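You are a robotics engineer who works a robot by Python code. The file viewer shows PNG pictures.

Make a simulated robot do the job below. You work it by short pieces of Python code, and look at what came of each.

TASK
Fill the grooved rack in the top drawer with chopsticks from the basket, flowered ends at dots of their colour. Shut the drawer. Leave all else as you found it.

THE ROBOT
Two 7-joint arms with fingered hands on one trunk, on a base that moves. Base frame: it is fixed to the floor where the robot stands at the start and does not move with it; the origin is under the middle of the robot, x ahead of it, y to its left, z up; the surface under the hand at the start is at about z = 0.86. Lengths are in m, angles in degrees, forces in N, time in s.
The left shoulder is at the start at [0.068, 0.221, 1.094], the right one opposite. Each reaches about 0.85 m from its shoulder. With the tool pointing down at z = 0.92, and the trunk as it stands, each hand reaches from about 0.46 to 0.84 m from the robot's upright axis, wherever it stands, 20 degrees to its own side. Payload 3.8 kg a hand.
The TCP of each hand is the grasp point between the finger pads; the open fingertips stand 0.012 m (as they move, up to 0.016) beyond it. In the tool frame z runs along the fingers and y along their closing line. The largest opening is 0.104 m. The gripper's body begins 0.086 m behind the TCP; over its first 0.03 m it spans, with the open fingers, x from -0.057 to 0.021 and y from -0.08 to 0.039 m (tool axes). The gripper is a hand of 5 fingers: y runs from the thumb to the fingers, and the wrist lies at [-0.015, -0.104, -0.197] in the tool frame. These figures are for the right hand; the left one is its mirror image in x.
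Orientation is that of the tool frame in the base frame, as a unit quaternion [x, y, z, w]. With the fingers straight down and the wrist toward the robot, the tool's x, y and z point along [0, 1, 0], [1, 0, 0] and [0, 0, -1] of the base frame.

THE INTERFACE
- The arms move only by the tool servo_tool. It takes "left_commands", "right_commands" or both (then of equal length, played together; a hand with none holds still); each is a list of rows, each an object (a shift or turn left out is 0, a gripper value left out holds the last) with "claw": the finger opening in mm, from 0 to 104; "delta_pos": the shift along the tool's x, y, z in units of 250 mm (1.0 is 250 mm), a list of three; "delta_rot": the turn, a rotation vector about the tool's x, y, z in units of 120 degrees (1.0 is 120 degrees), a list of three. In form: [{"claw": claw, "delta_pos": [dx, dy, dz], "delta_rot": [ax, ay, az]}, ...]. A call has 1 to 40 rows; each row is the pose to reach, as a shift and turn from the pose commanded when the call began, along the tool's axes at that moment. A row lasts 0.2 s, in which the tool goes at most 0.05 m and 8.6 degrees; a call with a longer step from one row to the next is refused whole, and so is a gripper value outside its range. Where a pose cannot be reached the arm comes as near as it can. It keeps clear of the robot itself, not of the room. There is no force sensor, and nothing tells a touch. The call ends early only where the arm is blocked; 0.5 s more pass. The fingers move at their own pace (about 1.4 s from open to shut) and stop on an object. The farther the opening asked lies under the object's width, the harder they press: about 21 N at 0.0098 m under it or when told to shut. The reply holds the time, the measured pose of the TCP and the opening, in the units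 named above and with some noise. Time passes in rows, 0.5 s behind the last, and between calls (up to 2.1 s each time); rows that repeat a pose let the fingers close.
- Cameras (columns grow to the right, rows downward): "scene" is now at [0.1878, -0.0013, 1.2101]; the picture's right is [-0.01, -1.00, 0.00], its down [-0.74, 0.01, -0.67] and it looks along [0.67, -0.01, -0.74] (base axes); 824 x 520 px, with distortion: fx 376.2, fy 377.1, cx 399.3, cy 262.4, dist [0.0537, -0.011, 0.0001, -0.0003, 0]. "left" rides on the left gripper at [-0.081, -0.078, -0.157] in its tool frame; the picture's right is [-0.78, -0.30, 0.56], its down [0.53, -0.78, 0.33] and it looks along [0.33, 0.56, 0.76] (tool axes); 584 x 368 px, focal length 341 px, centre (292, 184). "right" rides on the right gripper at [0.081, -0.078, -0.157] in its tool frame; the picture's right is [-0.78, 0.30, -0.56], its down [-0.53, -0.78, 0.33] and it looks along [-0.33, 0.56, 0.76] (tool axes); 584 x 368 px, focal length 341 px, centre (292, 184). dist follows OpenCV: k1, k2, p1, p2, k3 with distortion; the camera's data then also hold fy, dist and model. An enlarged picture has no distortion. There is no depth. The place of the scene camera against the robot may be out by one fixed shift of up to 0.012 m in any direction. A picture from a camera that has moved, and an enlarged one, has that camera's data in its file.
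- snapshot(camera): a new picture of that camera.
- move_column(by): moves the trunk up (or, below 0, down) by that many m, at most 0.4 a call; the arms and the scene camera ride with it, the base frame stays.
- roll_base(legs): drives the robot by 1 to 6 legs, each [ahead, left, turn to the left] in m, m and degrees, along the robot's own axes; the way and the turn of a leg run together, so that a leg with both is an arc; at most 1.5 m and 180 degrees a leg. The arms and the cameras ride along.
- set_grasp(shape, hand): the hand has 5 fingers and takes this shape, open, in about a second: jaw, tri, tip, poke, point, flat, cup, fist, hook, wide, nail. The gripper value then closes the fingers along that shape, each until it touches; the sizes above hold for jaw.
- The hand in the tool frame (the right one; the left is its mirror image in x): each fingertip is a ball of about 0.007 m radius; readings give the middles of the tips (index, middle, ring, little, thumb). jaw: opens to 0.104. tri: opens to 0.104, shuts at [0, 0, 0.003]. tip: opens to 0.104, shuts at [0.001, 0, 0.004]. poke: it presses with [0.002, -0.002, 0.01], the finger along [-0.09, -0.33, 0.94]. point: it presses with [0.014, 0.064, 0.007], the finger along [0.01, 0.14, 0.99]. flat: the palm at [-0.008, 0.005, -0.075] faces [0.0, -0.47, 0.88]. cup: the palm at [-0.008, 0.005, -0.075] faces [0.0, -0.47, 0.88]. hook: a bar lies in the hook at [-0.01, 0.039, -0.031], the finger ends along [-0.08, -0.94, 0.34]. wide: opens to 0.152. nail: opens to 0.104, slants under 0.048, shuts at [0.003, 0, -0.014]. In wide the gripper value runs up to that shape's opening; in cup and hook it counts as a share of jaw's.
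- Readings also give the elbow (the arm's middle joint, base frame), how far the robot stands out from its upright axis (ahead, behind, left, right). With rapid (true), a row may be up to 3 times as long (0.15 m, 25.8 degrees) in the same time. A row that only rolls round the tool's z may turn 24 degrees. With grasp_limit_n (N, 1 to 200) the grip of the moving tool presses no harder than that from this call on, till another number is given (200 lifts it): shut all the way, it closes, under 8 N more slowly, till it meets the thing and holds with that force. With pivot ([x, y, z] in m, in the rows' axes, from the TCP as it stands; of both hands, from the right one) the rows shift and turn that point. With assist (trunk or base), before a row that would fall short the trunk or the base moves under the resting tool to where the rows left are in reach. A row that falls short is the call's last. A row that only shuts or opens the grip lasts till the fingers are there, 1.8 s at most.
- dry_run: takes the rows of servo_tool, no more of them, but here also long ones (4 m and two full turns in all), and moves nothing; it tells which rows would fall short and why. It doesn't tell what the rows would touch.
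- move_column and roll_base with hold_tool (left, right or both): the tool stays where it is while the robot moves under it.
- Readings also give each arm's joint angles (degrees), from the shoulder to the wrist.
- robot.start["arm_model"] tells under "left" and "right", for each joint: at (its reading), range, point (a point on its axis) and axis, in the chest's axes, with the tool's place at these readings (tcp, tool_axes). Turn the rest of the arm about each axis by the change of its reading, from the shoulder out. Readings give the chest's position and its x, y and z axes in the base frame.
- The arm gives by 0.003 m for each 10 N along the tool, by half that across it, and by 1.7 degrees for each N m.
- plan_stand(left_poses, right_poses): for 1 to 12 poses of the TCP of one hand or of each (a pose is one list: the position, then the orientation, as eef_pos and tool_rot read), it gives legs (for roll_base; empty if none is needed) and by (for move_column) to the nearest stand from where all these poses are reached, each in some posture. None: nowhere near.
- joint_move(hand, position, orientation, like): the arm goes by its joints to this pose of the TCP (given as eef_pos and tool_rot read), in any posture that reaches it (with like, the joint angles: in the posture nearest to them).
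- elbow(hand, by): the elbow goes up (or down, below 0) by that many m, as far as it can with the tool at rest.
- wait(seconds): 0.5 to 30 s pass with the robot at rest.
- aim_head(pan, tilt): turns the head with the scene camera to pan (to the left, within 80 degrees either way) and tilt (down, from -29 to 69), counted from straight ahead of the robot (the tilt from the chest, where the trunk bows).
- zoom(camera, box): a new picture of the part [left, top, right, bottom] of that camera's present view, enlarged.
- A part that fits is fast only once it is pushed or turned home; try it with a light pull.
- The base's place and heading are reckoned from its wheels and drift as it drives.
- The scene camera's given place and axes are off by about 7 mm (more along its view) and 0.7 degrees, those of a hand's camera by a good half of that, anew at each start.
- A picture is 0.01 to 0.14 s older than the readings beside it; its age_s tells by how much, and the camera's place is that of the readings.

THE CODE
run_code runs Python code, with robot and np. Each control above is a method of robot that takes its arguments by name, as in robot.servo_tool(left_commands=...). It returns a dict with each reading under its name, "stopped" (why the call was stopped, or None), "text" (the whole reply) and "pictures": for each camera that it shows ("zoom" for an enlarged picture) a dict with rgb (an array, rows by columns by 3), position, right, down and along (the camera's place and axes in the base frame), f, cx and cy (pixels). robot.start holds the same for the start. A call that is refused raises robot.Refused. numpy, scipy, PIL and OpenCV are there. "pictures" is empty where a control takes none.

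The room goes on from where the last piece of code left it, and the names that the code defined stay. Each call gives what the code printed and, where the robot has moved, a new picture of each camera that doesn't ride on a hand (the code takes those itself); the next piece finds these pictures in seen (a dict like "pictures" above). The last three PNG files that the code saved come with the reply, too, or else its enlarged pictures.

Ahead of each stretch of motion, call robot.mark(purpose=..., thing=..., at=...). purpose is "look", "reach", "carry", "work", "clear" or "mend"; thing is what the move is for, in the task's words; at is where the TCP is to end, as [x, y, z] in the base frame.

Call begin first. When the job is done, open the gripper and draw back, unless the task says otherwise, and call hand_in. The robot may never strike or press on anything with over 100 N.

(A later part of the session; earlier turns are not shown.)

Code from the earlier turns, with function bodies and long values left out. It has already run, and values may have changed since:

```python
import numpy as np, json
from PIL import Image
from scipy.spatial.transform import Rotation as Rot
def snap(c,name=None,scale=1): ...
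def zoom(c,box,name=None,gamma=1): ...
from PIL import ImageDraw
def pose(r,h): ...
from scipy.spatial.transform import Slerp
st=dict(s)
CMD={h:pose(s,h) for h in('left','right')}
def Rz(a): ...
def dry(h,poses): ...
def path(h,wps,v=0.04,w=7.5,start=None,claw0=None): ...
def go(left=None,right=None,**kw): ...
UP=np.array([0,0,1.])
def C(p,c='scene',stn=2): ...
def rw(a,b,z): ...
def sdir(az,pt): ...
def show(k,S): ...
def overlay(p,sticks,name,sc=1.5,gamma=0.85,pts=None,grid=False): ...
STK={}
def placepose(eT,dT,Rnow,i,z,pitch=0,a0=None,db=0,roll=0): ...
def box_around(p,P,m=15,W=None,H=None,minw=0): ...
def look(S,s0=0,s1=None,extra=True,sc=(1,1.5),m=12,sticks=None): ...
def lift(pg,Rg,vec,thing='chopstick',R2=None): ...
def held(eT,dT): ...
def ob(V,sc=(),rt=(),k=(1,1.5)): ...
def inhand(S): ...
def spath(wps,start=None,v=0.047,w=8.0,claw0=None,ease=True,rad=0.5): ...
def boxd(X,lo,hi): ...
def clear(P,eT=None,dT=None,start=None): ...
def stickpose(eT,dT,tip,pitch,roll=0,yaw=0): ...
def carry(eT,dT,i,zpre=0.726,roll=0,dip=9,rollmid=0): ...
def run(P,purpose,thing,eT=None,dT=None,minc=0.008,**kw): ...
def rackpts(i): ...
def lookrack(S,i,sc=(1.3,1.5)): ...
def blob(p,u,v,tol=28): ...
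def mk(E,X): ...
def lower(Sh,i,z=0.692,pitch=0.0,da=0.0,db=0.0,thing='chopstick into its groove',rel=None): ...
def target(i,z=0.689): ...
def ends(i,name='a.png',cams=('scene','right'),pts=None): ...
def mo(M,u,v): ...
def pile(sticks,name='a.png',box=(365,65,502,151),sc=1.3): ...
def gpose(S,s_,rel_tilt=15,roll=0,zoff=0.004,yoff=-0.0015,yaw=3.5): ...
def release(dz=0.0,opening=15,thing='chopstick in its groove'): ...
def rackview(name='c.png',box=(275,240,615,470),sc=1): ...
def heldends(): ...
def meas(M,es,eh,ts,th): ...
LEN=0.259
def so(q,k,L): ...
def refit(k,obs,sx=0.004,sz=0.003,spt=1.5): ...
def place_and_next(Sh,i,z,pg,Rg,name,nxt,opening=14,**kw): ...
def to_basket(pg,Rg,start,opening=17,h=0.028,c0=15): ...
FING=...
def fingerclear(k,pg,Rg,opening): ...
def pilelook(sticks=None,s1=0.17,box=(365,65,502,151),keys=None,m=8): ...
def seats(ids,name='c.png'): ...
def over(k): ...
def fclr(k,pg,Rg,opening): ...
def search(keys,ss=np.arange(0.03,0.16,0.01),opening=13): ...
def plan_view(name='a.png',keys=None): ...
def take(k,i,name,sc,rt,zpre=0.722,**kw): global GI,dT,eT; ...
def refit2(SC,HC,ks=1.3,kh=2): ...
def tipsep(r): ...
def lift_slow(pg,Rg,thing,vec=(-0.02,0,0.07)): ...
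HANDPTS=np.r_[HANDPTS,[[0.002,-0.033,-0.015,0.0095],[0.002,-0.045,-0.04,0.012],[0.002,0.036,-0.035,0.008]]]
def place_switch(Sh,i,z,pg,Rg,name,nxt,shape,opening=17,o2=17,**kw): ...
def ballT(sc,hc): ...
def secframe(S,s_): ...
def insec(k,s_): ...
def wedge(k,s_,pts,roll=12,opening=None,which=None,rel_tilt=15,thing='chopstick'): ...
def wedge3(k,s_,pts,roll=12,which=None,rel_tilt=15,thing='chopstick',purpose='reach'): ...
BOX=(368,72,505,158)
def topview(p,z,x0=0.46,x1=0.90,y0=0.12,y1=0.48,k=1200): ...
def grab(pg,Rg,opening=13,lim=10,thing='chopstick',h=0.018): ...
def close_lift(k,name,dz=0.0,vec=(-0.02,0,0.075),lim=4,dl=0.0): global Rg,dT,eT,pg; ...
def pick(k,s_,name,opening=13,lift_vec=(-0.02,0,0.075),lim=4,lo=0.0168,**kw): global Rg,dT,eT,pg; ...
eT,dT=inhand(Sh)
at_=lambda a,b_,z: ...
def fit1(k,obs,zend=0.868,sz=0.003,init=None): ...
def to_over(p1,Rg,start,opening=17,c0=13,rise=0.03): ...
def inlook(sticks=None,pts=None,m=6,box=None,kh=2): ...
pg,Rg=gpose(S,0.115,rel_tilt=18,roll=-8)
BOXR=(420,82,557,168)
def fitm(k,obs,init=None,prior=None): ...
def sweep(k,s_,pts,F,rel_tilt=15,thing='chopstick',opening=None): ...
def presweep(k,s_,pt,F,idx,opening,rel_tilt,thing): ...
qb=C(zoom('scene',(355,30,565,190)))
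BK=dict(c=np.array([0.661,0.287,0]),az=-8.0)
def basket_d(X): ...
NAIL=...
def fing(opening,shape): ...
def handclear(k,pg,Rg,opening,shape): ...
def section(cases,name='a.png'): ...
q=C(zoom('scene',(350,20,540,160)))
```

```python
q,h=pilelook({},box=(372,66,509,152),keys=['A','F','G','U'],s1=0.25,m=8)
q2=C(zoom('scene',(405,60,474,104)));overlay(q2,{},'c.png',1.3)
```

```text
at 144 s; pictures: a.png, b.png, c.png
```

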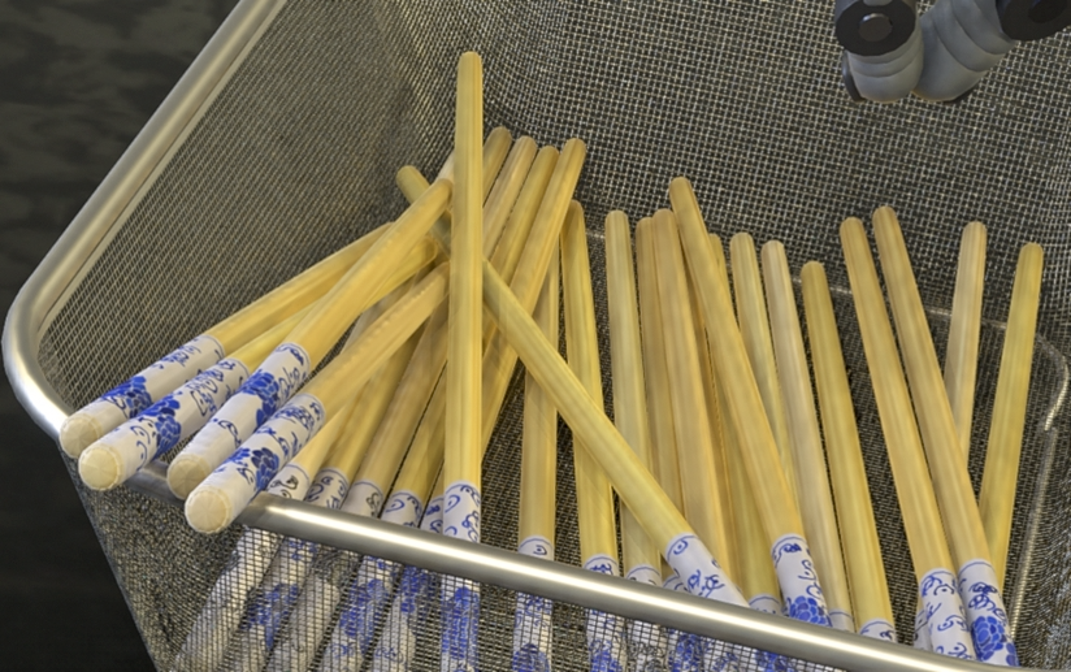

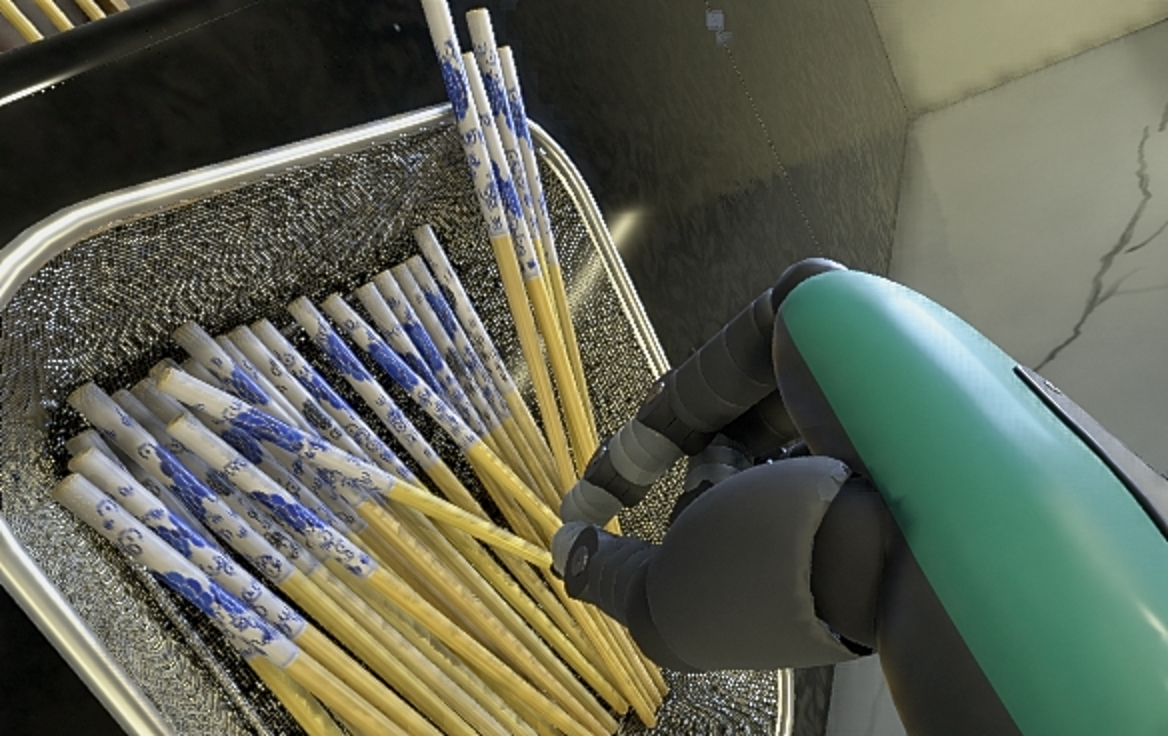

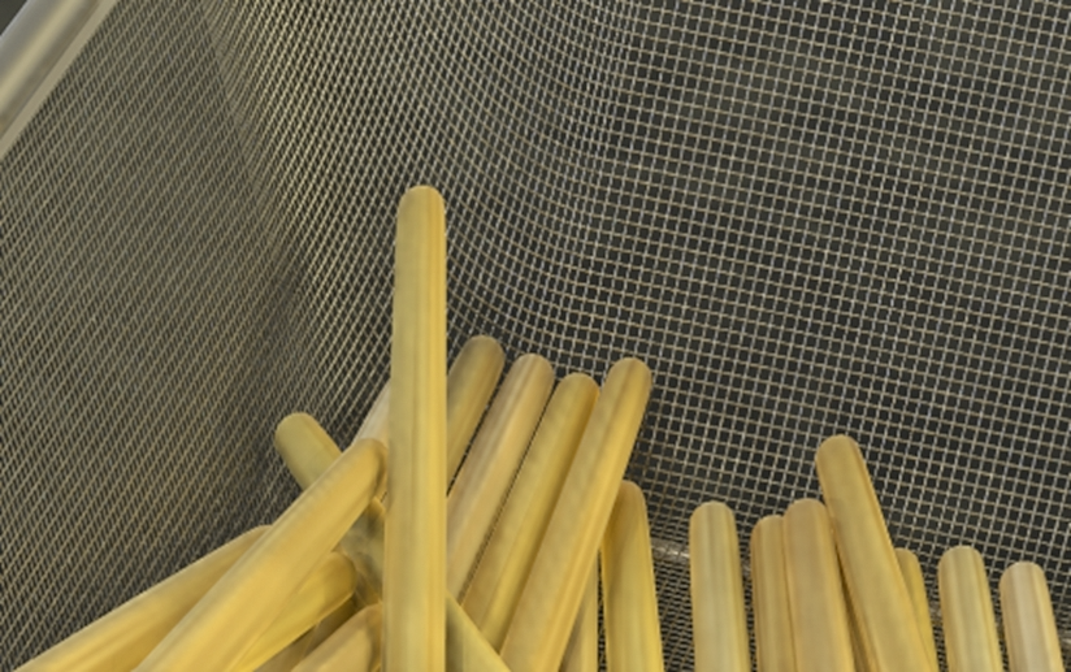

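```python
refit2({'F':[('e',209,511),('s',311,405),('o',430,292)],'D':[('e',187,479),('s',294,355),('t',446,186)],'B':[('e',100,468),('s',235,369),('t',434,250)],'A':[('e',77,438),('s',210,346),('o',380,238)],'G':[('s',462,490),('t',470,57),('o',460,640)]},
{'F':[('o',437,8),('s',499,236),('o',560,455)],'D':[('e',467,56),('s',531,278),('o',583,440)],'B':[('e',478,13),('o',512,165)],'A':[('e',505,50),('s',550,263),('o',580,390)],'G':[('e',333,303),('s',473,451),('o',545,520)]})
overlay(q,{k:STK[k] for k in 'ABDFG'},'a.png',1.3);overlay(h,{k:STK[k] for k in 'ABDFG'},'b.png',2)
for k in 'FDG':
    for s_ in (0.08,0.10,0.12,0.14): print(k,s_,insec(k,s_))
section([('F',0.11,dict(roll=0),13,'tip'),('G',0.11,dict(roll=0),13,'tip'),('G',0.11,dict(roll=12),13,'tip')],'c.png')
```

```text
F end [0.4826 0.3738 0.9583] az -7.4 pitch -15.8 L 0.2590 cost 2.0 tip [0.7298 0.3415 0.888 ]
D end [0.5048 0.3799 0.951 ] az -7.4 pitch -12.6 L 0.2590 cost 5.5 tip [0.7555 0.3472 0.8945]
B end [0.4952 0.3937 0.956 ] az -10.6 pitch -15.6 L 0.2590 cost 3.0 tip [0.7404 0.3479 0.8863]
A end [0.5089 0.3997 0.9533] az -10.1 pitch -15.3 L 0.2590 cost 6.9 tip [0.7549 0.3557 0.8851]
G end [0.5534 0.3257 0.8757] az 4.7 pitch 6.0 L 0.2590 cost 4.1 tip [0.8101 0.3469 0.9028]
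F 0.08 {'A': (np.float64(26.6), np.float64(1.8)), 'B': (np.float64(17.7), np.float64(0.7)), 'D': (np.float64(8.9), np.float64(1.9)), 'L1': (np.float64(12.4), np.float64(-50.6))}
F 0.1 {'A': (np.float64(25.7), np.float64(2.0)), 'B': (np.float64(16.6), np.float64(0.7)), 'D': (np.float64(8.9), np.float64(3.0)), 'G': (np.float64(-37.6), np.float64(-57.2)), 'L1': (np.float64(12.9), np.float64(-46.0)), 'L2': (np.float64(8.2), np.float64(-56.6)), 'L3': (np.float64(0.0), np.float64(-58.4)), 'L4': (np.float64(-9.6), np.float64(-58.3)), 'L5': (np.float64(-17.9), np.float64(-63.2))}
F 0.12 {'A': (np.float64(24.7), np.float64(2.2)), 'B': (np.float64(15.5), np.float64(0.7)), 'D': (np.float64(8.9), np.float64(4.1)), 'G': (np.float64(-32.9), np.float64(-49.1)), 'L1': (np.float64(13.4), np.float64(-41.5)), 'L2': (np.float64(8.1), np.float64(-50.3)), 'L3': (np.float64(-0.0), np.float64(-52.0)), 'L4': (np.float64(-9.4), np.float64(-52.0)), 'L5': (np.float64(-17.5), np.float64(-56.2))}
F 0.14 {'A': (np.float64(23.8), np.float64(2.3)), 'B': (np.float64(14.5), np.float64(0.8)), 'D': (np.float64(8.9), np.float64(5.2)), 'G': (np.float64(-28.3), np.float64(-41.1)), 'L1': (np.float64(13.9), np.float64(-36.9)), 'L2': (np.float64(7.9), np.float64(-44.0)), 'L3': (np.float64(-0.1), np.float64(-45.6)), 'L4': (np.float64(-9.2), np.float64(-45.7)), 'L5': (np.float64(-17.1), np.float64(-49.3))}
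D 0.08 {'A': (np.float64(16.6), np.float64(-1.1)), 'B': (np.float64(7.5), np.float64(-2.4)), 'F': (np.float64(-8.9), np.float64(-3.1)), 'L1': (np.float64(4.1), np.float64(-48.1)), 'L2': (np.float64(-0.8), np.float64(-58.1)), 'L3': (np.float64(-8.9), np.float64(-59.9)), 'L4': (np.float64(-18.5), np.float64(-59.8)), 'L5': (np.float64(-26.7), np.float64(-64.4))}
D 0.1 {'A': (np.float64(15.7), np.float64(-2.0)), 'B': (np.float64(6.5), np.float64(-3.5)), 'F': (np.float64(-8.9), np.float64(-4.2)), 'L1': (np.float64(4.6), np.float64(-44.7)), 'L2': (np.float64(-0.9), np.float64(-53.0)), 'L3': (np.float64(-9.0), np.float64(-54.6)), 'L4': (np.float64(-18.3), np.float64(-54.7)), 'L5': (np.float64(-26.3), np.float64(-58.6))}
D 0.12 {'A': (np.float64(14.8), np.float64(-3.0)), 'B': (np.float64(5.4), np.float64(-4.6)), 'F': (np.float64(-8.9), np.float64(-5.3)), 'G': (np.float64(-36.2), np.float64(-44.6)), 'L1': (np.float64(5.1), np.float64(-41.3)), 'L2': (np.float64(-1.1), np.float64(-47.8)), 'L3': (np.float64(-9.0), np.float64(-49.4)), 'L4': (np.float64(-18.1), np.float64(-49.5)), 'L5': (np.float64(-25.9), np.float64(-52.9))}
D 0.14 {'A': (np.float64(13.9), np.float64(-3.9)), 'B': (np.float64(4.3), np.float64(-5.6)), 'F': (np.float64(-8.9), np.float64(-6.4)), 'G': (np.float64(-31.7), np.float64(-37.8)), 'L1': (np.float64(5.6), np.float64(-37.9)), 'L2': (np.float64(-1.3), np.float64(-42.7)), 'L3': (np.float64(-9.1), np.float64(-44.2)), 'L4': (np.float64(-17.8), np.float64(-44.4)), 'L5': (np.float64(-25.5), np.float64(-47.2))}
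G 0.08 {'B': (np.float64(37.4), np.float64(35.0)), 'D': (np.float64(32.3), np.float64(39.9)), 'F': (np.float64(23.0), np.float64(33.3)), 'U': (np.float64(-17.3), np.float64(-7.2)), 'W': (np.float64(-30.3), np.float64(-6.1)), 'P': (np.float64(-36.2), np.float64(7.9)), 'L1': (np.float64(37.0), np.float64(-0.4)), 'L2': (np.float64(29.9), np.float64(-5.3)), 'L3': (np.float64(21.9), np.float64(-6.6)), 'L4': (np.float64(13.0), np.float64(-6.8)), 'X': (np.float64(-39.5), np.float64(-6.6)), 'L5': (np.float64(5.2), np.float64(-9.3))}
G 0.1 {'B': (np.float64(31.7), np.float64(26.9)), 'D': (np.float64(27.8), np.float64(33.0)), 'F': (np.float64(18.5), np.float64(25.2)), 'U': (np.float64(-18.2), np.float64(-9.8)), 'W': (np.float64(-30.3), np.float64(-8.6)), 'P': (np.float64(-29.1), np.float64(5.5)), 'L1': (np.float64(33.2), np.float64(-3.6)), 'L2': (np.float64(25.4), np.float64(-6.7)), 'L3': (np.float64(17.5), np.float64(-8.0)), 'L4': (np.float64(8.9), np.float64(-8.3)), 'X': (np.float64(-39.8), np.float64(-9.1)), 'L5': (np.float64(1.4), np.float64(-10.2))}
G 0.12 {'A': (np.float64(36.2), np.float64(21.3)), 'B': (np.float64(26.0), np.float64(18.7)), 'D': (np.float64(23.4), np.float64(26.2)), 'F': (np.float64(14.0), np.float64(17.0)), 'U': (np.float64(-19.0), np.float64(-12.4)), 'W': (np.float64(-30.3), np.float64(-11.1)), 'P': (np.float64(-21.9), np.float64(3.0)), 'L1': (np.float64(29.3), np.float64(-6.7)), 'L2': (np.float64(20.9), np.float64(-8.2)), 'L3': (np.float64(13.2), np.float64(-9.4)), 'L4': (np.float64(4.8), np.float64(-9.8)), 'L5': (np.float64(-2.5), np.float64(-11.1))}
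G 0.14 {'A': (np.float64(30.7), np.float64(13.3)), 'B': (np.float64(20.4), np.float64(10.6)), 'D': (np.float64(19.0), np.float64(19.4)), 'F': (np.float64(9.6), np.float64(8.9)), 'U': (np.float64(-19.9), np.float64(-15.1)), 'W': (np.float64(-30.2), np.float64(-13.6)), 'P': (np.float64(-14.7), np.float64(0.5)), 'L1': (np.float64(25.5), np.float64(-9.9)), 'L2': (np.float64(16.4), np.float64(-9.6)), 'L3': (np.float64(8.8), np.float64(-10.7)), 'L4': (np.float64(0.7), np.float64(-11.3)), 'L5': (np.float64(-6.4), np.float64(-12.0))}
F 0.11 {'A': '1.0', 'B': '-7.7', 'D': '-5.7', 'basket': '12(10)'}
G 0.11 {'A': '1.6', 'B': '-0.2', 'D': '-4.7', 'F': '-5.8', 'U': '-2.0', 'P': '-1.9', 'L2': '1.2', 'L3': '-1.6', 'L4': '0.6', 'basket': '13(10)'}
G 0.11 {'D': '-0.4', 'F': '-8.2', 'U': '-3.2', 'P': '-6.8', 'L2': '2.9', 'L3': '1.5', 'L4': '2.8', 'basket': '18(4)'}
at 144 s; pictures: a.png, b.png, c.png
```

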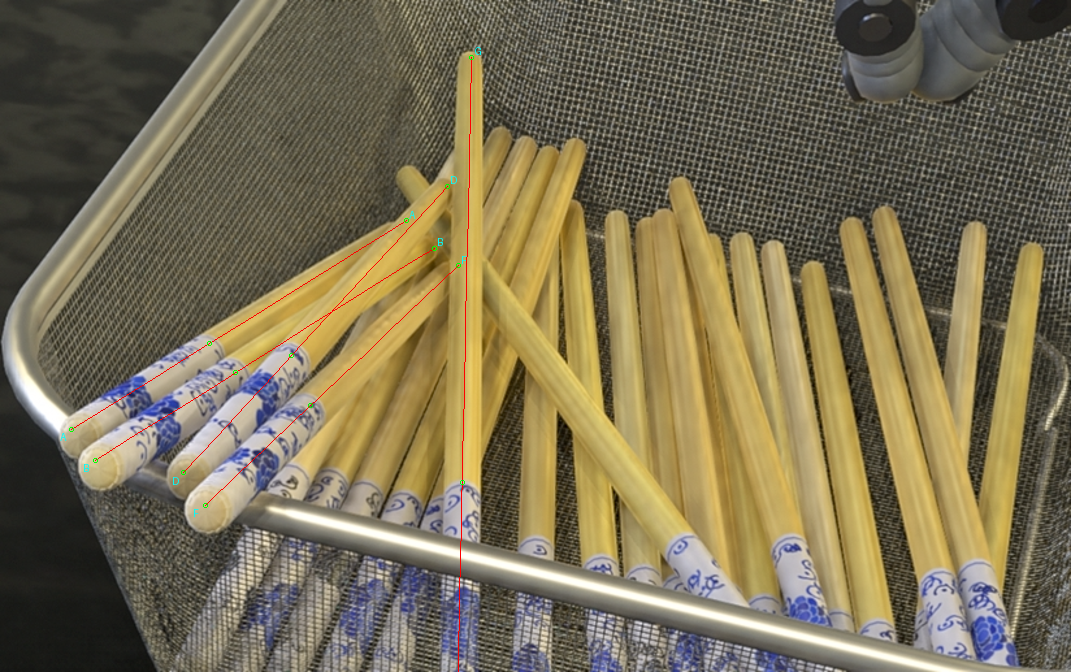

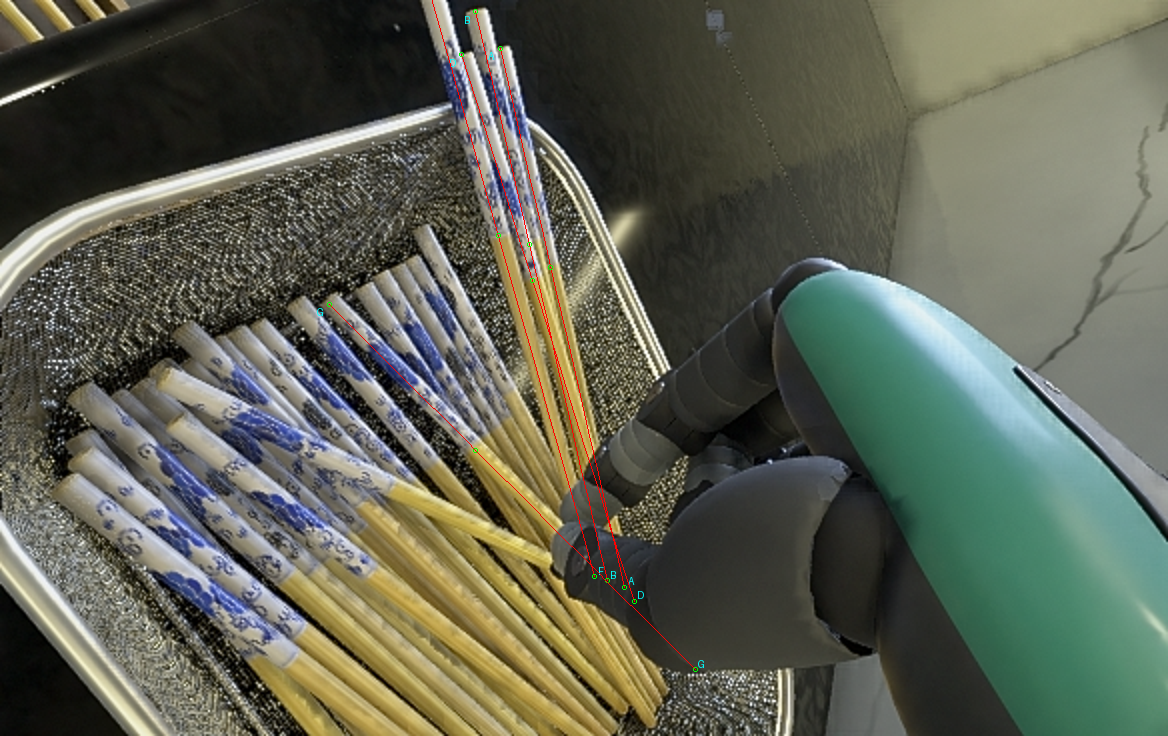

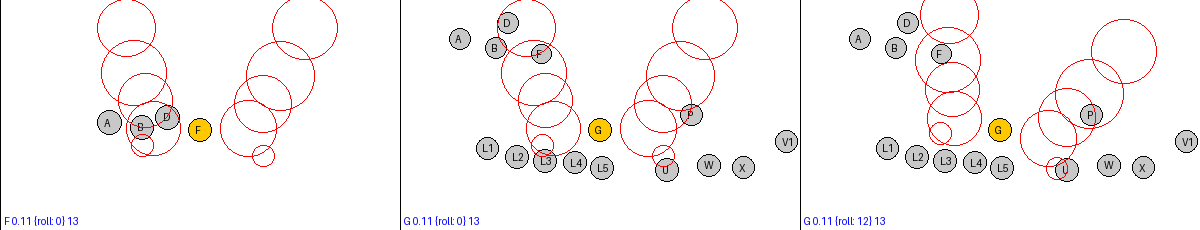

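```python
FI=np.array([0,0.011,0.0045])
def swung(S,dl,s0=0.005):
    T=S['e']+S['d']*LEN;X0,l,u=secframe(S,s0);E=S['e']-l*dl;d=T-E;d/=np.linalg.norm(d)
    return dict(e=T-d*LEN,d=d,L=LEN,az=np.degrees(np.arctan2(d[1],d[0])),pt=np.degrees(np.arcsin(d[2])))
def swingrows(k,dl,s0=0.005,l0=0.012,u0=0.0,op=13,sg=0.11,hov=0.03):
    S=STK[k];S2=swung(S,dl);X0,l,u=secframe(S,s0);_,R1=gpose(S,s0);pg,R2=gpose(S2,sg)
    X1,l2,u2=secframe(S2,s0+0.004)
    a=X0+l*l0+u*u0-R1.apply(FI);b=X1+l2*0.0105+u2*u0-R2.apply(FI)
    Rm=Slerp([0,1],Rot.concatenate([R1,R2]))
    P=[(a+UP*0.008,R1,op),(a+UP*0.001,R1,op)]+[(a+(b-a)*t,Rm(t),op) for t in(0.1,0.3,0.55,0.8,0.95,1)]+[(b+l2*0.0015+UP*0.008,R2,op)]
    P+=spath([(b+l2*0.002+UP*0.02+S2['d']*0.01,R2,op,0.03),(pg+UP*hov+l2*0.001,R2,op,0.03)],start=P[-1][:2],claw0=op)
    return a,R1,P,S2
a,R1,P2,S2=swingrows('F',0.042)
P=spath([(a+[0.02,-0.012,0.04],R1,13,0.04),(a+UP*0.018,R1,13,0.025)])+P2
for p,R,c in P: print(np.round(p,4),round(c,1),handclear('F',p,R,13,'tip'))
print(dry('right',P).split('\n')[0]);show('F2',S2)
```

```text
[0.6006 0.2826 0.9945] 2.2 {'basket': '79(7)'}
[0.5719 0.307  0.9967] 5.5 {'basket': '70(0)'}
[0.5433 0.3314 0.9989] 8.8 {'basket': '51(9)'}
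[0.5148 0.3555 1.0007] 12.1 {'basket': '39(9)'}
[0.4958 0.369  0.9893] 13.0 {'basket': '30(9)'}
[0.487  0.3743 0.9796] 13.0 {'basket': '26(9)'}
[0.487  0.3743 0.9696] 13 {'B': '2.3', 'basket': '18(0)'}
[0.487  0.3743 0.9626] 13 {'B': '-0.7', 'basket': '14(0)'}
[0.4871 0.3701 0.9614] 13 {'B': '2.6', 'basket': '13(0)'}
[0.4874 0.3616 0.961 ] 13 {'basket': '12(5)'}
[0.4878 0.3511 0.9605] 13 {'basket': '9(5)'}
[0.4882 0.3406 0.9601] 13 {'basket': '7(5)'}
[0.4885 0.3342 0.9598] 13 {'basket': '6(5)'}
[0.4885 0.3321 0.9597] 13 {'basket': '6(5)'}
[0.4885 0.3336 0.9677] 13 {'basket': '10(9)'}
[0.5004 0.3345 0.9748] 13.0 {'basket': '13(9)'}
[0.5245 0.3358 0.9725] 13.0 {'basket': '19(0)'}
[0.5492 0.3369 0.9682] 13.0 {'basket': '33(0)'}
[0.5738 0.3381 0.964 ] 13.0 {'basket': '49(0)'}
[0.5864 0.3387 0.9619] 13.0 {'basket': '46(0)'}
every row is in reach
F2 end [0.4805 0.3322 0.9574] az 2.1 pitch -15.5 L 0.2590 cost 0.0 tip [0.7298 0.3415 0.888 ]
at 144 s; pictures: scene
```

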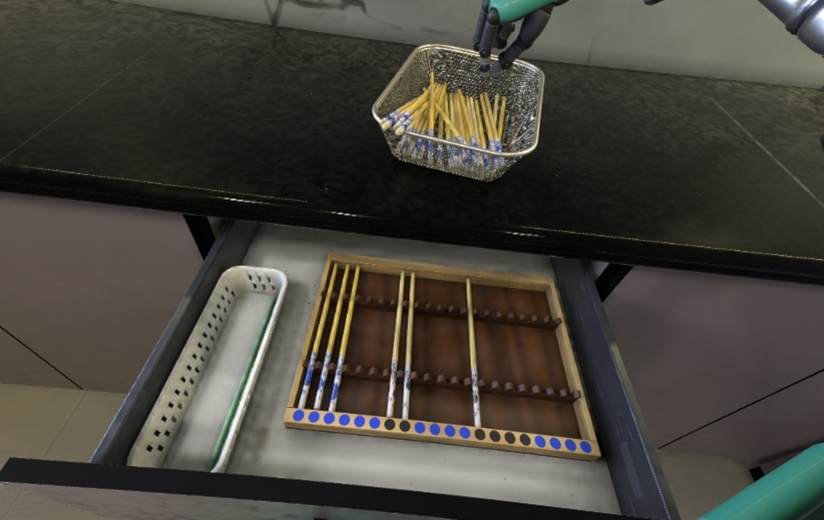

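```python
a,R1,P2,S2=swingrows('F',0.042,s0=0.0035)
P=spath([(a+[0.02,-0.012,0.04],R1,13,0.04),(a+UP*0.018,R1,13,0.025)])+P2
robot.mark(purpose='reach',thing='blue chopstick on the basket rim',at=[float(v) for v in P[-1][0]])
r=go(right=P);STK['F']=S2
q,h=pilelook({k:STK[k] for k in 'ABDFG'},box=BOX,keys=['A','F'],s1=0.15,m=10)
```

```text
right at [0.5847 0.3398 0.9612] err [-0.0017  0.0011 -0.0007] rot err [ 0.01 -0.07 -0.25] gap 0.0155 q [105.0, 49.7, -84.5, 57.2, 115.7, -75.4, -51.9] elbow [0.3263, 0.0586, 1.1164]
t 149.0 stopped None
at 149 s; pictures: scene, a.png, b.png
```

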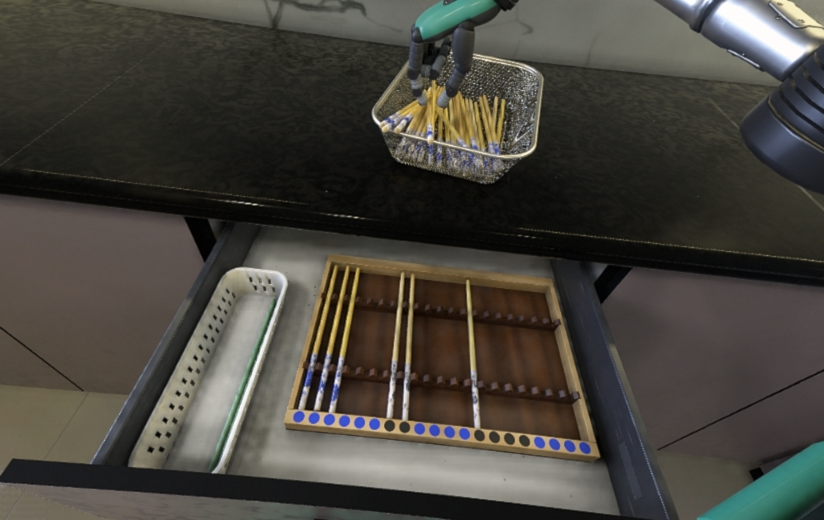

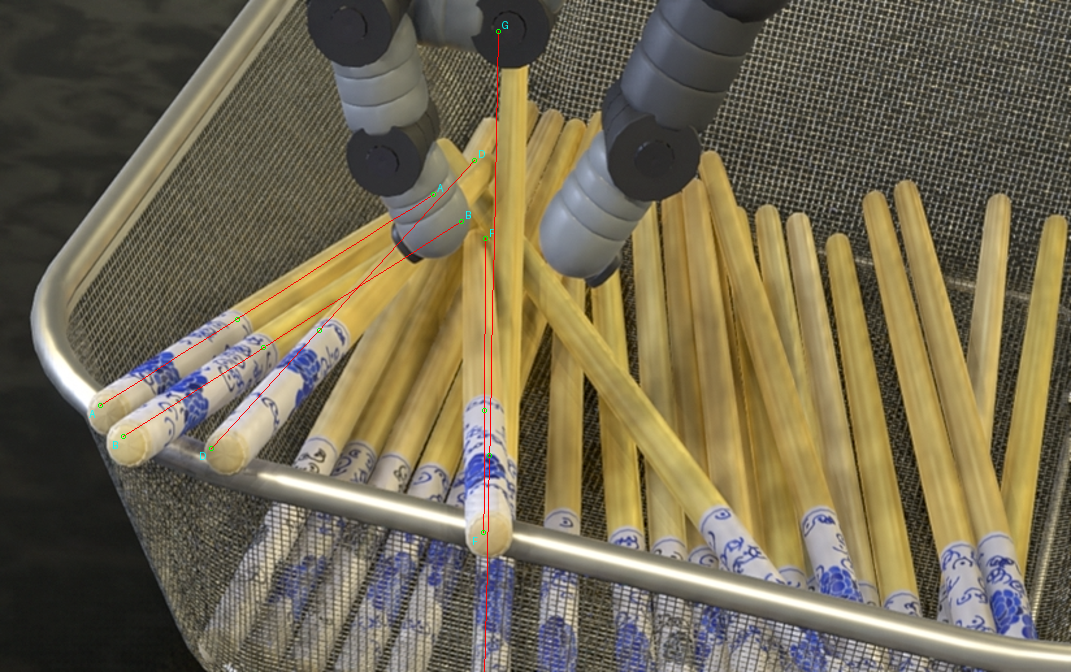

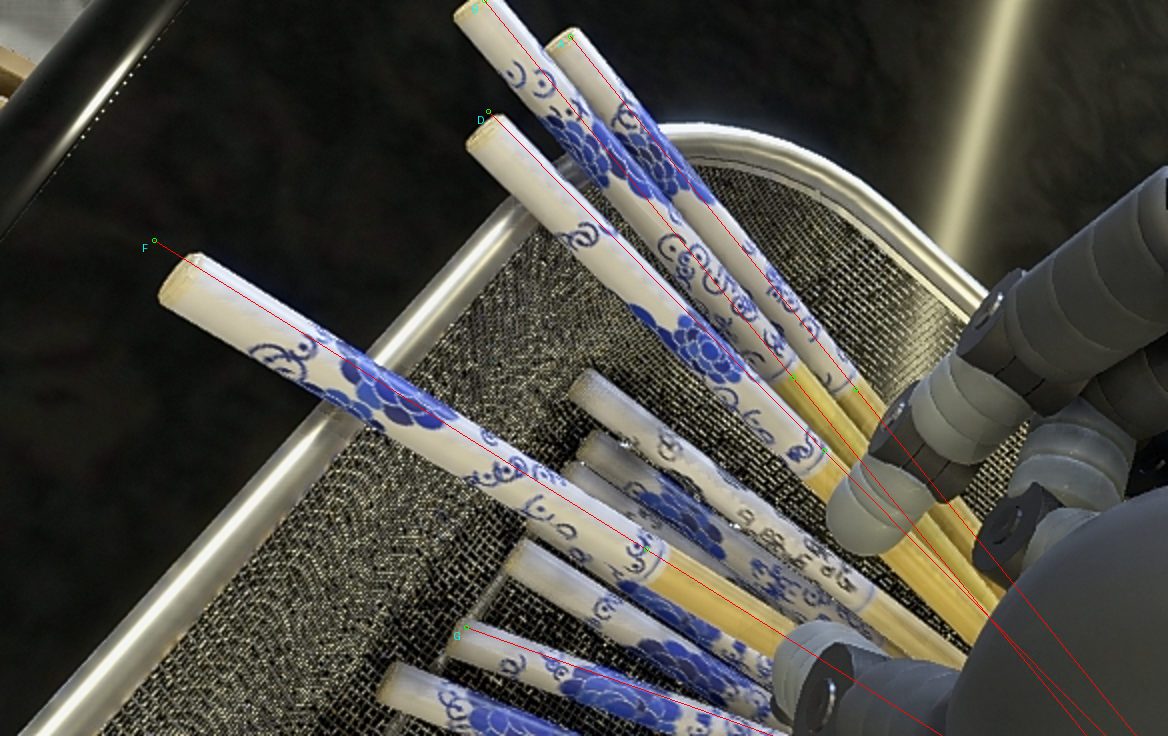

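```python
refit2({'F':[('e',489,536),('s',485,405),('o',480,260)],'D':[('e',228,453),('s',327,329),('t',478,160)],'B':[('e',128,446),('s',266,347),('o',390,270)],'A':[('e',106,412),('s',239,321),('o',380,226)],'G':[('o',514,80),('o',510,220),('o',497,600)]},
{'F':[('e',181,280),('s',652,563),('o',770,642)],'D':[('e',484,133),('s',816,469),('o',960,620)],'B':[('e',469,5),('s',786,375),('o',850,450)],'A':[('e',562,43),('s',846,390),('o',875,423)],'G':[('e',459,638),('o',700,716)]})
overlay(q,{k:STK[k] for k in 'ABDFG'},'a.png',1.3);overlay(h,{k:STK[k] for k in 'ABDFG'},'b.png',2)
print(insec('F',0.11));section([('F',0.11,dict(zoff=0.003,yoff=-0.002),13,'tip')],'c.png')
print(st['right_fingertips'], pose(st,'right')[0])
```

```text
F end [0.4847 0.3309 0.9544] az 2.6 pitch -16.1 L 0.2590 cost 2.7 tip [0.7333 0.3423 0.8827]
D end [0.5054 0.3767 0.9498] az -7.1 pitch -12.5 L 0.2590 cost 13.5 tip [0.7563 0.3454 0.8938]
B end [0.4934 0.3927 0.9556] az -10.3 pitch -15.2 L 0.2590 cost 1.9 tip [0.7393 0.3482 0.8875]
A end [0.5077 0.3985 0.9525] az -10.0 pitch -14.6 L 0.2590 cost 1.3 tip [0.7545 0.355  0.8871]
G end [0.5527 0.3236 0.8746] az 4.9 pitch 11.3 L 0.2590 cost 0.0 tip [0.8058 0.3453 0.9255]
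{'B': (np.float64(39.4), np.float64(5.1)), 'D': (np.float64(30.2), np.float64(7.1)), 'G': (np.float64(-9.4), np.float64(-46.1)), 'U': (np.float64(-22.3), np.float64(-47.4)), 'W': (np.float64(-37.9), np.float64(-46.7)), 'L1': (np.float64(39.4), np.float64(-39.2)), 'L2': (np.float64(34.8), np.float64(-48.9)), 'L3': (np.float64(26.6), np.float64(-50.6)), 'L4': (np.float64(17.0), np.float64(-50.4)), 'L5': (np.float64(9.0), np.float64(-54.8))}
F 0.11 {'D': '2.0', 'basket': '27(10)'}
[[0.0013, 0.0133, 0.0036], [-0.0081, -0.0046, -0.0473], [-0.0245, -0.0071, -0.0553], [-0.0365, -0.0079, -0.0626], [0.0003, -0.0148, 0.0036]] [0.5847 0.3398 0.9612]
at 149 s; pictures: a.png, b.png, c.png
```

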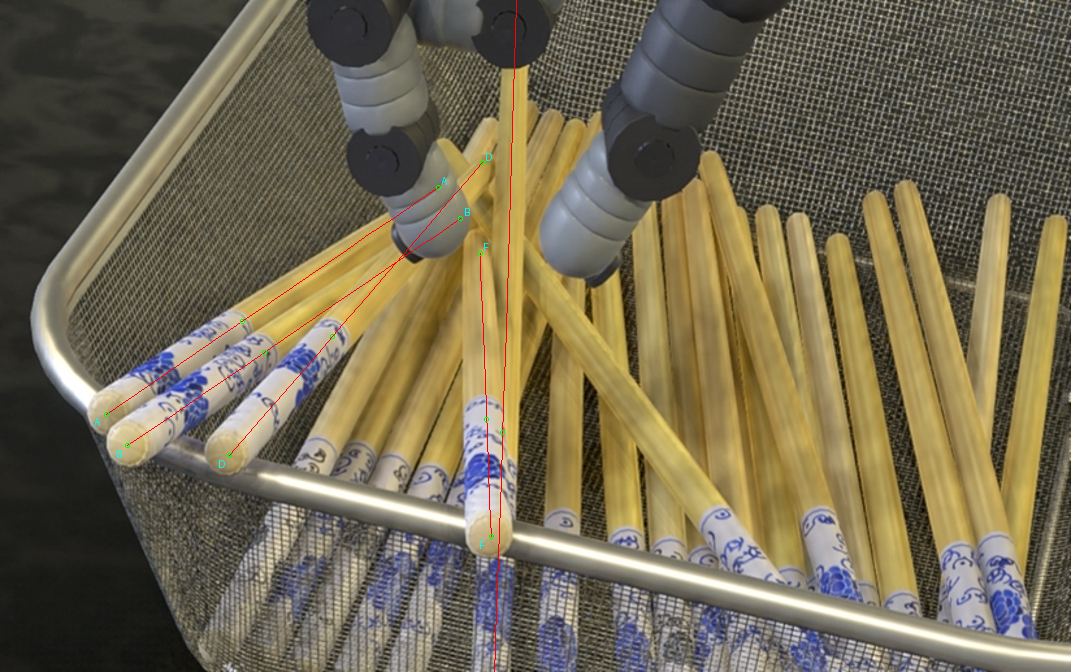

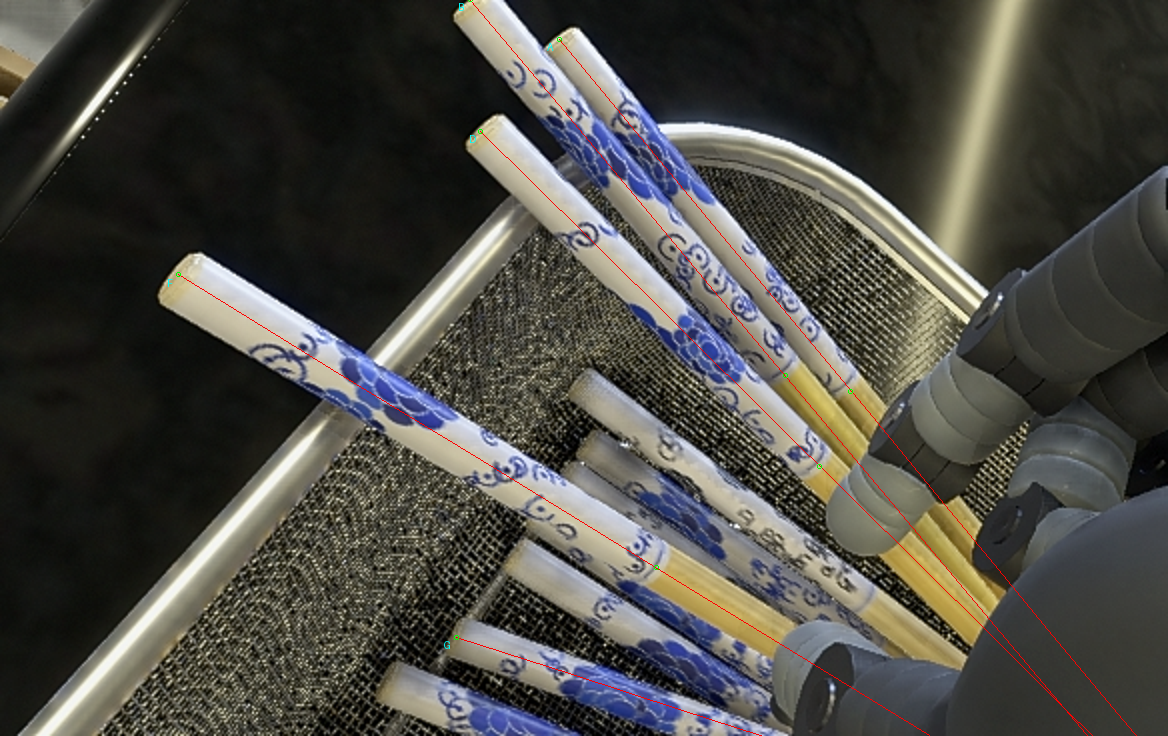

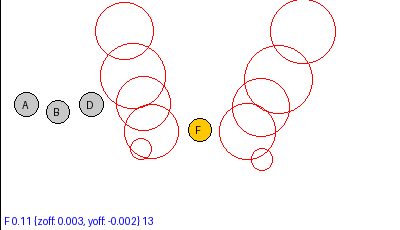

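```python
refit2({'F':[('e',489,536),('s',485,412),('t',479,240)]},{'F':[('e',181,280),('s',652,563),('o',770,642)]})
fitm('G',so(q,1.3,[('o',514,80),('o',510,220),('o',497,600)])+so(h,2,[('e',459,638),('o',700,716)]),prior=lambda e,d:[(d[2]-0.108)/0.002])
def lift_out(pg,Rg,d,thing,vec=(-0.035,0,0.07),back=1.0):
    vec=np.array(vec,float);dh=np.array([d[0],d[1],0]);dh/=np.linalg.norm(dh)
    robot.mark(purpose='carry',thing=thing,at=[float(v) for v in pg+vec])
    P=[(pg-d*b*back+UP*z,Rg,0) for b,z in((0.005,0.003),(0.011,0.009),(0.016,0.018))]
    P+=path('right',[(pg+vec,Rg,0)],start=P[-1][:2],claw0=0,v=0.02)
    return go(right=P)
def pick2(k,s_,name,opening=13,vec=(-0.035,0,0.07),back=1.0,lim=4,lo=0.0168,**kw):
    global eT,dT,pg,Rg
    S=STK[k];pg,Rg=gpose(S,s_,**kw)
    r=grab(pg,Rg,opening,lim=lim,thing=name)
    eT=Rg.inv().apply(S['e']-pg);dT=Rg.inv().apply(S['d']);print('tip separation',round(tipsep(r),4))
    if not lo<tipsep(r)<0.0225:
        print('ODD, not lifted');return look(S,max(0,s_-0.05),s_+0.03,m=20)
    r=lift_out(pg,Rg,S['d'],name,vec,back);print('tip separation',round(tipsep(r),4))
    return look(held(eT,dT))
V=pick2('F',0.112,'blue chopstick',vec=(-0.04,-0.005,0.07),zoff=0.003,yoff=-0.002)
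```

```text
F end [0.4846 0.3308 0.9539] az 2.7 pitch -15.3 L 0.2590 cost 2.9 tip [0.7341 0.3427 0.8854]
G end [0.5521 0.3238 0.8778] az 4.3 pitch 6.2 L 0.2590 cost 1.2 tip [0.8088 0.3431 0.9058]
right at [0.5906 0.3384 0.9259] err [-0.002   0.0004 -0.0013] rot err [-0.11 -0.1   0.07] gap 0.0 q [101.0, 48.9, -83.7, 55.1, 115.8, -73.3, -55.6] elbow [0.3254, 0.0626, 1.1005]
t 151.3 stopped None
tips [0.0017, 0.0038, 0.0042] [0.0, -0.0074, 0.003]
tip separation 0.0114
ODD, not lifted
at 151 s; pictures: scene, a.png, b.png
```

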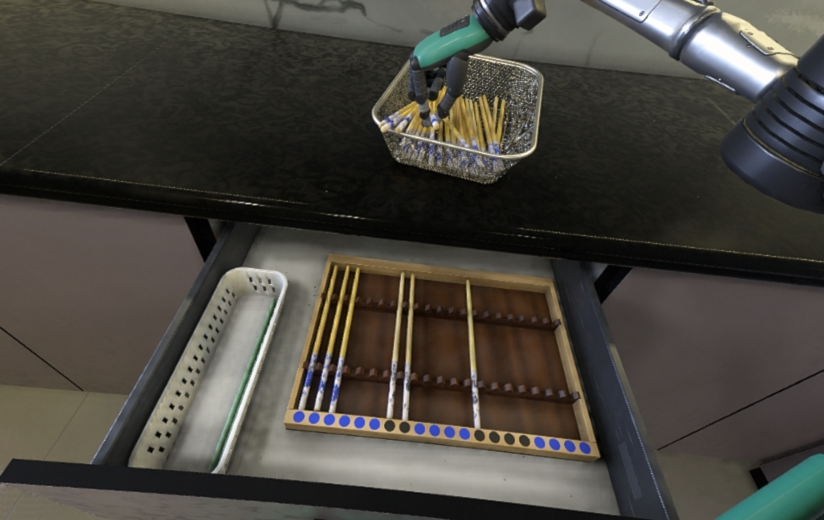

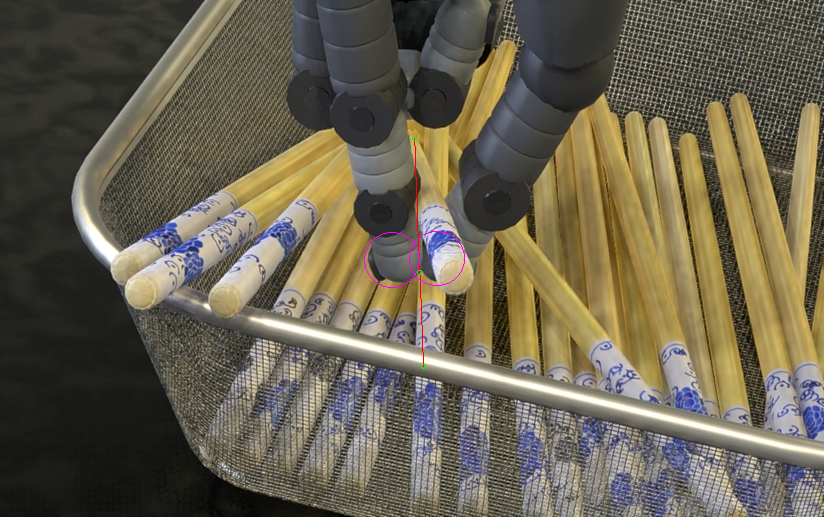

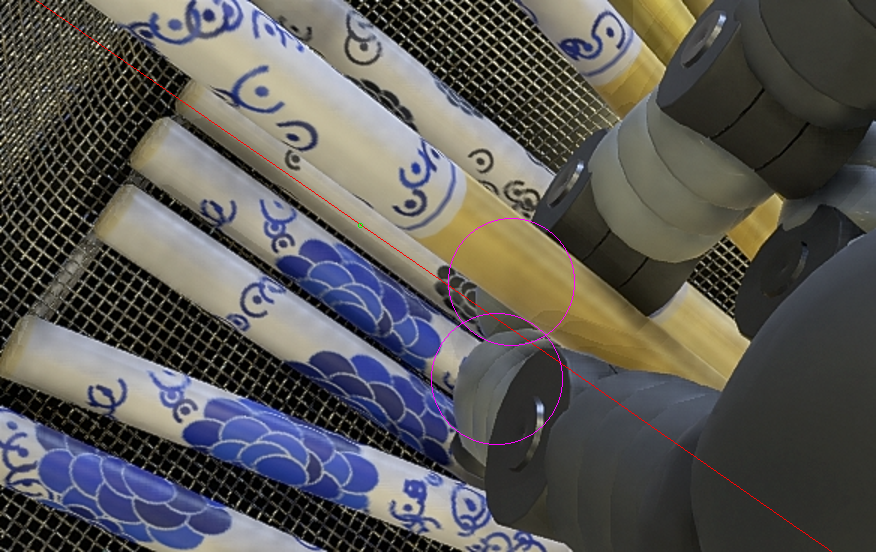

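```python
print(np.round(NAIL,4));print(np.round(FING,4))
section([('F',0.11,dict(zoff=-0.010,yoff=-0.0005,yaw=0,roll=2,rel_tilt=13),17,'nail'),('Q',0.11,dict(zoff=-0.010,yoff=-0.0005,yaw=0,roll=2,rel_tilt=13),17,'nail'),('P',0.11,dict(zoff=-0.010,yoff=-0.0005,yaw=0,roll=2,rel_tilt=13),17,'nail')],'c.png')
q,h=pilelook({},box=BOX,keys=['A','F'],s1=0.15,m=14)
print(st['right_fingertips'])
```

```text
[[ 0.002   0.0173 -0.0126  0.0078]
 [ 0.002   0.025  -0.0155  0.0075]
 [ 0.002   0.034  -0.02    0.0078]
 [ 0.002   0.04   -0.032   0.0075]
 [ 0.002   0.045  -0.043   0.008 ]
 [ 0.002   0.015  -0.0062  0.0015]
 [ 0.002  -0.0175 -0.0153  0.0082]
 [ 0.002  -0.027  -0.0153  0.008 ]
 [ 0.002  -0.038  -0.0153  0.0098]
 [ 0.002  -0.044  -0.03    0.009 ]
 [ 0.002  -0.05   -0.045   0.012 ]
 [ 0.002  -0.0145 -0.0075  0.0015]
 [-0.012   0.028  -0.028   0.009 ]
 [-0.012   0.008  -0.026   0.009 ]
 [-0.03    0.025  -0.033   0.009 ]
 [-0.03    0.006  -0.032   0.009 ]]
[[ 0.      1.      0.004   0.0075  0.    ]
 [ 0.      1.     -0.004   0.0075  0.002 ]
 [ 0.      1.     -0.012   0.009   0.005 ]
 [ 0.      1.     -0.025   0.008   0.007 ]
 [ 0.      1.      0.009   0.003   0.003 ]
 [ 0.     -1.      0.004   0.0078  0.    ]
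 [ 0.     -1.     -0.003   0.008   0.004 ]
 [ 0.     -1.     -0.011   0.0095  0.009 ]
 [ 0.     -1.     -0.025   0.009   0.016 ]
 [ 0.     -1.      0.012   0.003   0.004 ]]
F 0.11 {'B': '-1.5', 'D': '-6.2', 'basket': '21(4)'}
Q 0.11 {'P': '-5.5', 'R': '-7.8', 'Y': '-0.7', 'Z': '2.3', 'S': '-8.7', 'V5': '-1.4', 'V3': '2.9', 'V4': '-2.6', 'V1': '-7.8', 'basket': '14(10)'}
P 0.11 {'F': '-3.9', 'Q': '-2.1', 'V3': '1.8', 'V1': '0.4', 'basket': '39(16)'}
[[0.0017, 0.0038, 0.0042], [-0.0078, -0.0044, -0.052], [-0.0248, -0.007, -0.0602], [-0.0361, -0.0073, -0.0656], [0.0, -0.0074, 0.003]]
at 151 s; pictures: c.png, a.png, b.png
```

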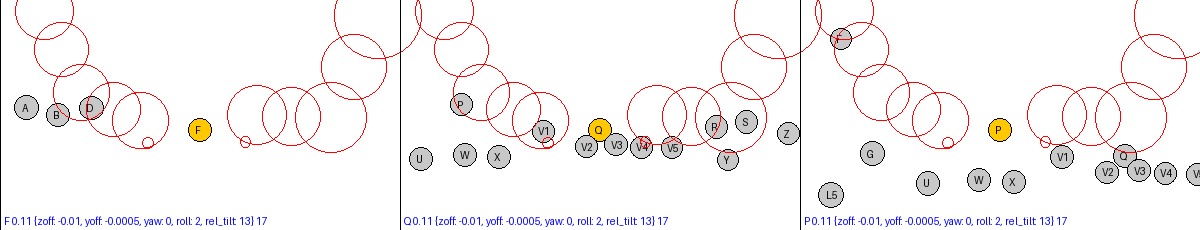

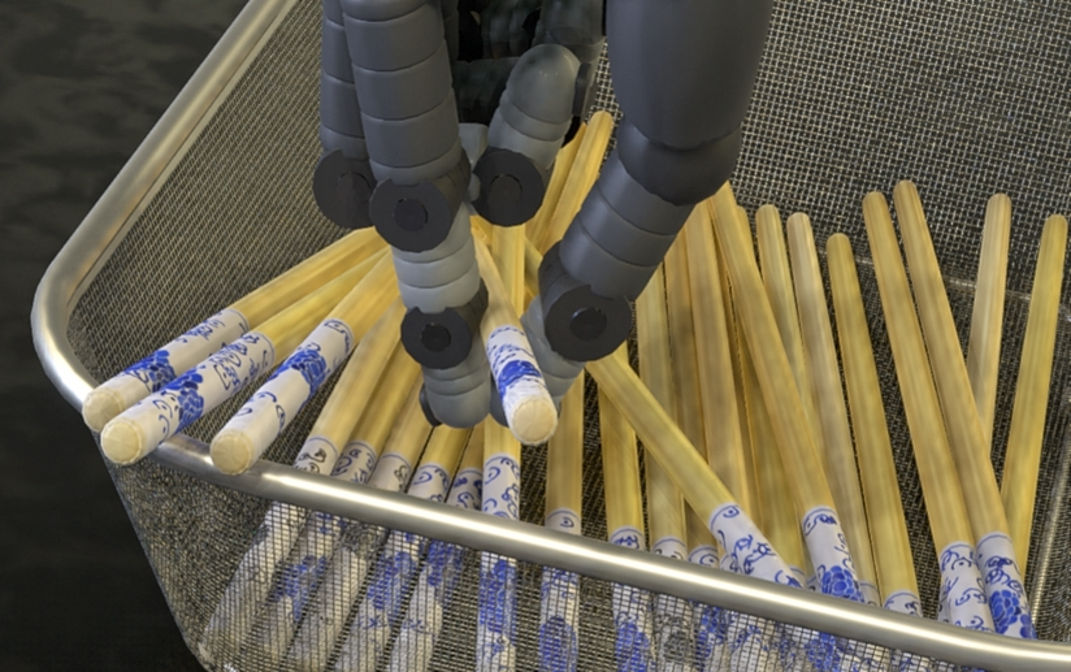

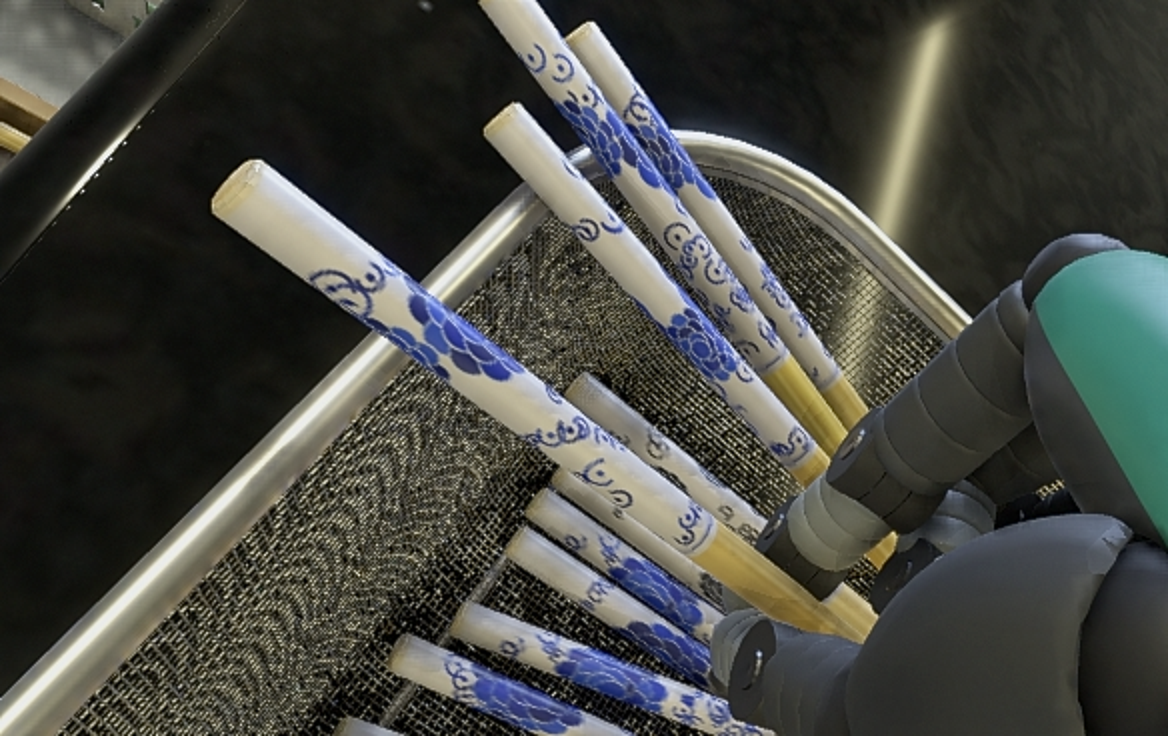

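```python
Fold=dict(STK['F'])
refit2({'F':[('e',534,420),('s',508,338),('o',482,240)]},{'F':[('e',238,189),('s',703,536),('o',860,625)]})
e_,d_=inhand(STK['F'])
p,R=CMD['right'];print(p,pose(st,'right')[0])
ballT((455,395),(745,590))
print(Rg.inv().apply(Fold['e']+Fold['d']*0.112-p))
```

```text
F end [0.4881 0.3275 0.9733] az 5.0 pitch -16.8 L 0.2590 cost 10.3 tip [0.7351 0.349  0.8985]
in tool: dir [-0.9544  0.0981  0.2819] yaw 5.9 tilt 16.4 grip at 0.1138 nearest [-0.004  -0.0012 -0.0132]
[0.5926 0.338  0.9272] [0.5906 0.3384 0.9259]
[0.5899 0.3413 0.9219] [0.0003, 0.0003] tool [0.0027 0.0033 0.0054]
[-0.    -0.002  0.003]
at 151 s; pictures: none, as the robot has not moved
```

```python
p,R=CMD['right'];_,l,u=secframe(Fold,0.11)
p1=p-UP*0.0135-l*0.005-Fold['d']*0.004
p2=p-l*0.005-Fold['d']*0.004+UP*0.004
robot.mark(purpose='mend',thing='blue chopstick that slipped in the pinch',at=[float(v) for v in p2])
r=go(right=[(p+(p1-p)*0.5,R,0),(p1,R,0),(p1,R,13),(p1+(p2-p1)*0.5,R,13),(p2,R,13)])
print(r['right_fingertips'])
q,h=pilelook({'F':Fold},box=BOX,keys=['A','F'],s1=0.15,m=14)
```

```text
right at [0.5893 0.3327 0.9325] err [ 0.0004 -0.0001  0.0002] rot err [-0.11 -0.1   0.07] gap 0.0123 q [102.5, 50.4, -85.8, 56.8, 117.1, -73.1, -55.4] elbow [0.323, 0.0563, 1.1078]
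t 153.6 stopped None
[[0.0009, 0.0138, 0.0039], [-0.0078, -0.0041, -0.048], [-0.0245, -0.0071, -0.0557], [-0.0361, -0.0079, -0.0614], [-0.0004, -0.0139, 0.0026]]
at 154 s; pictures: scene, a.png, b.png
```

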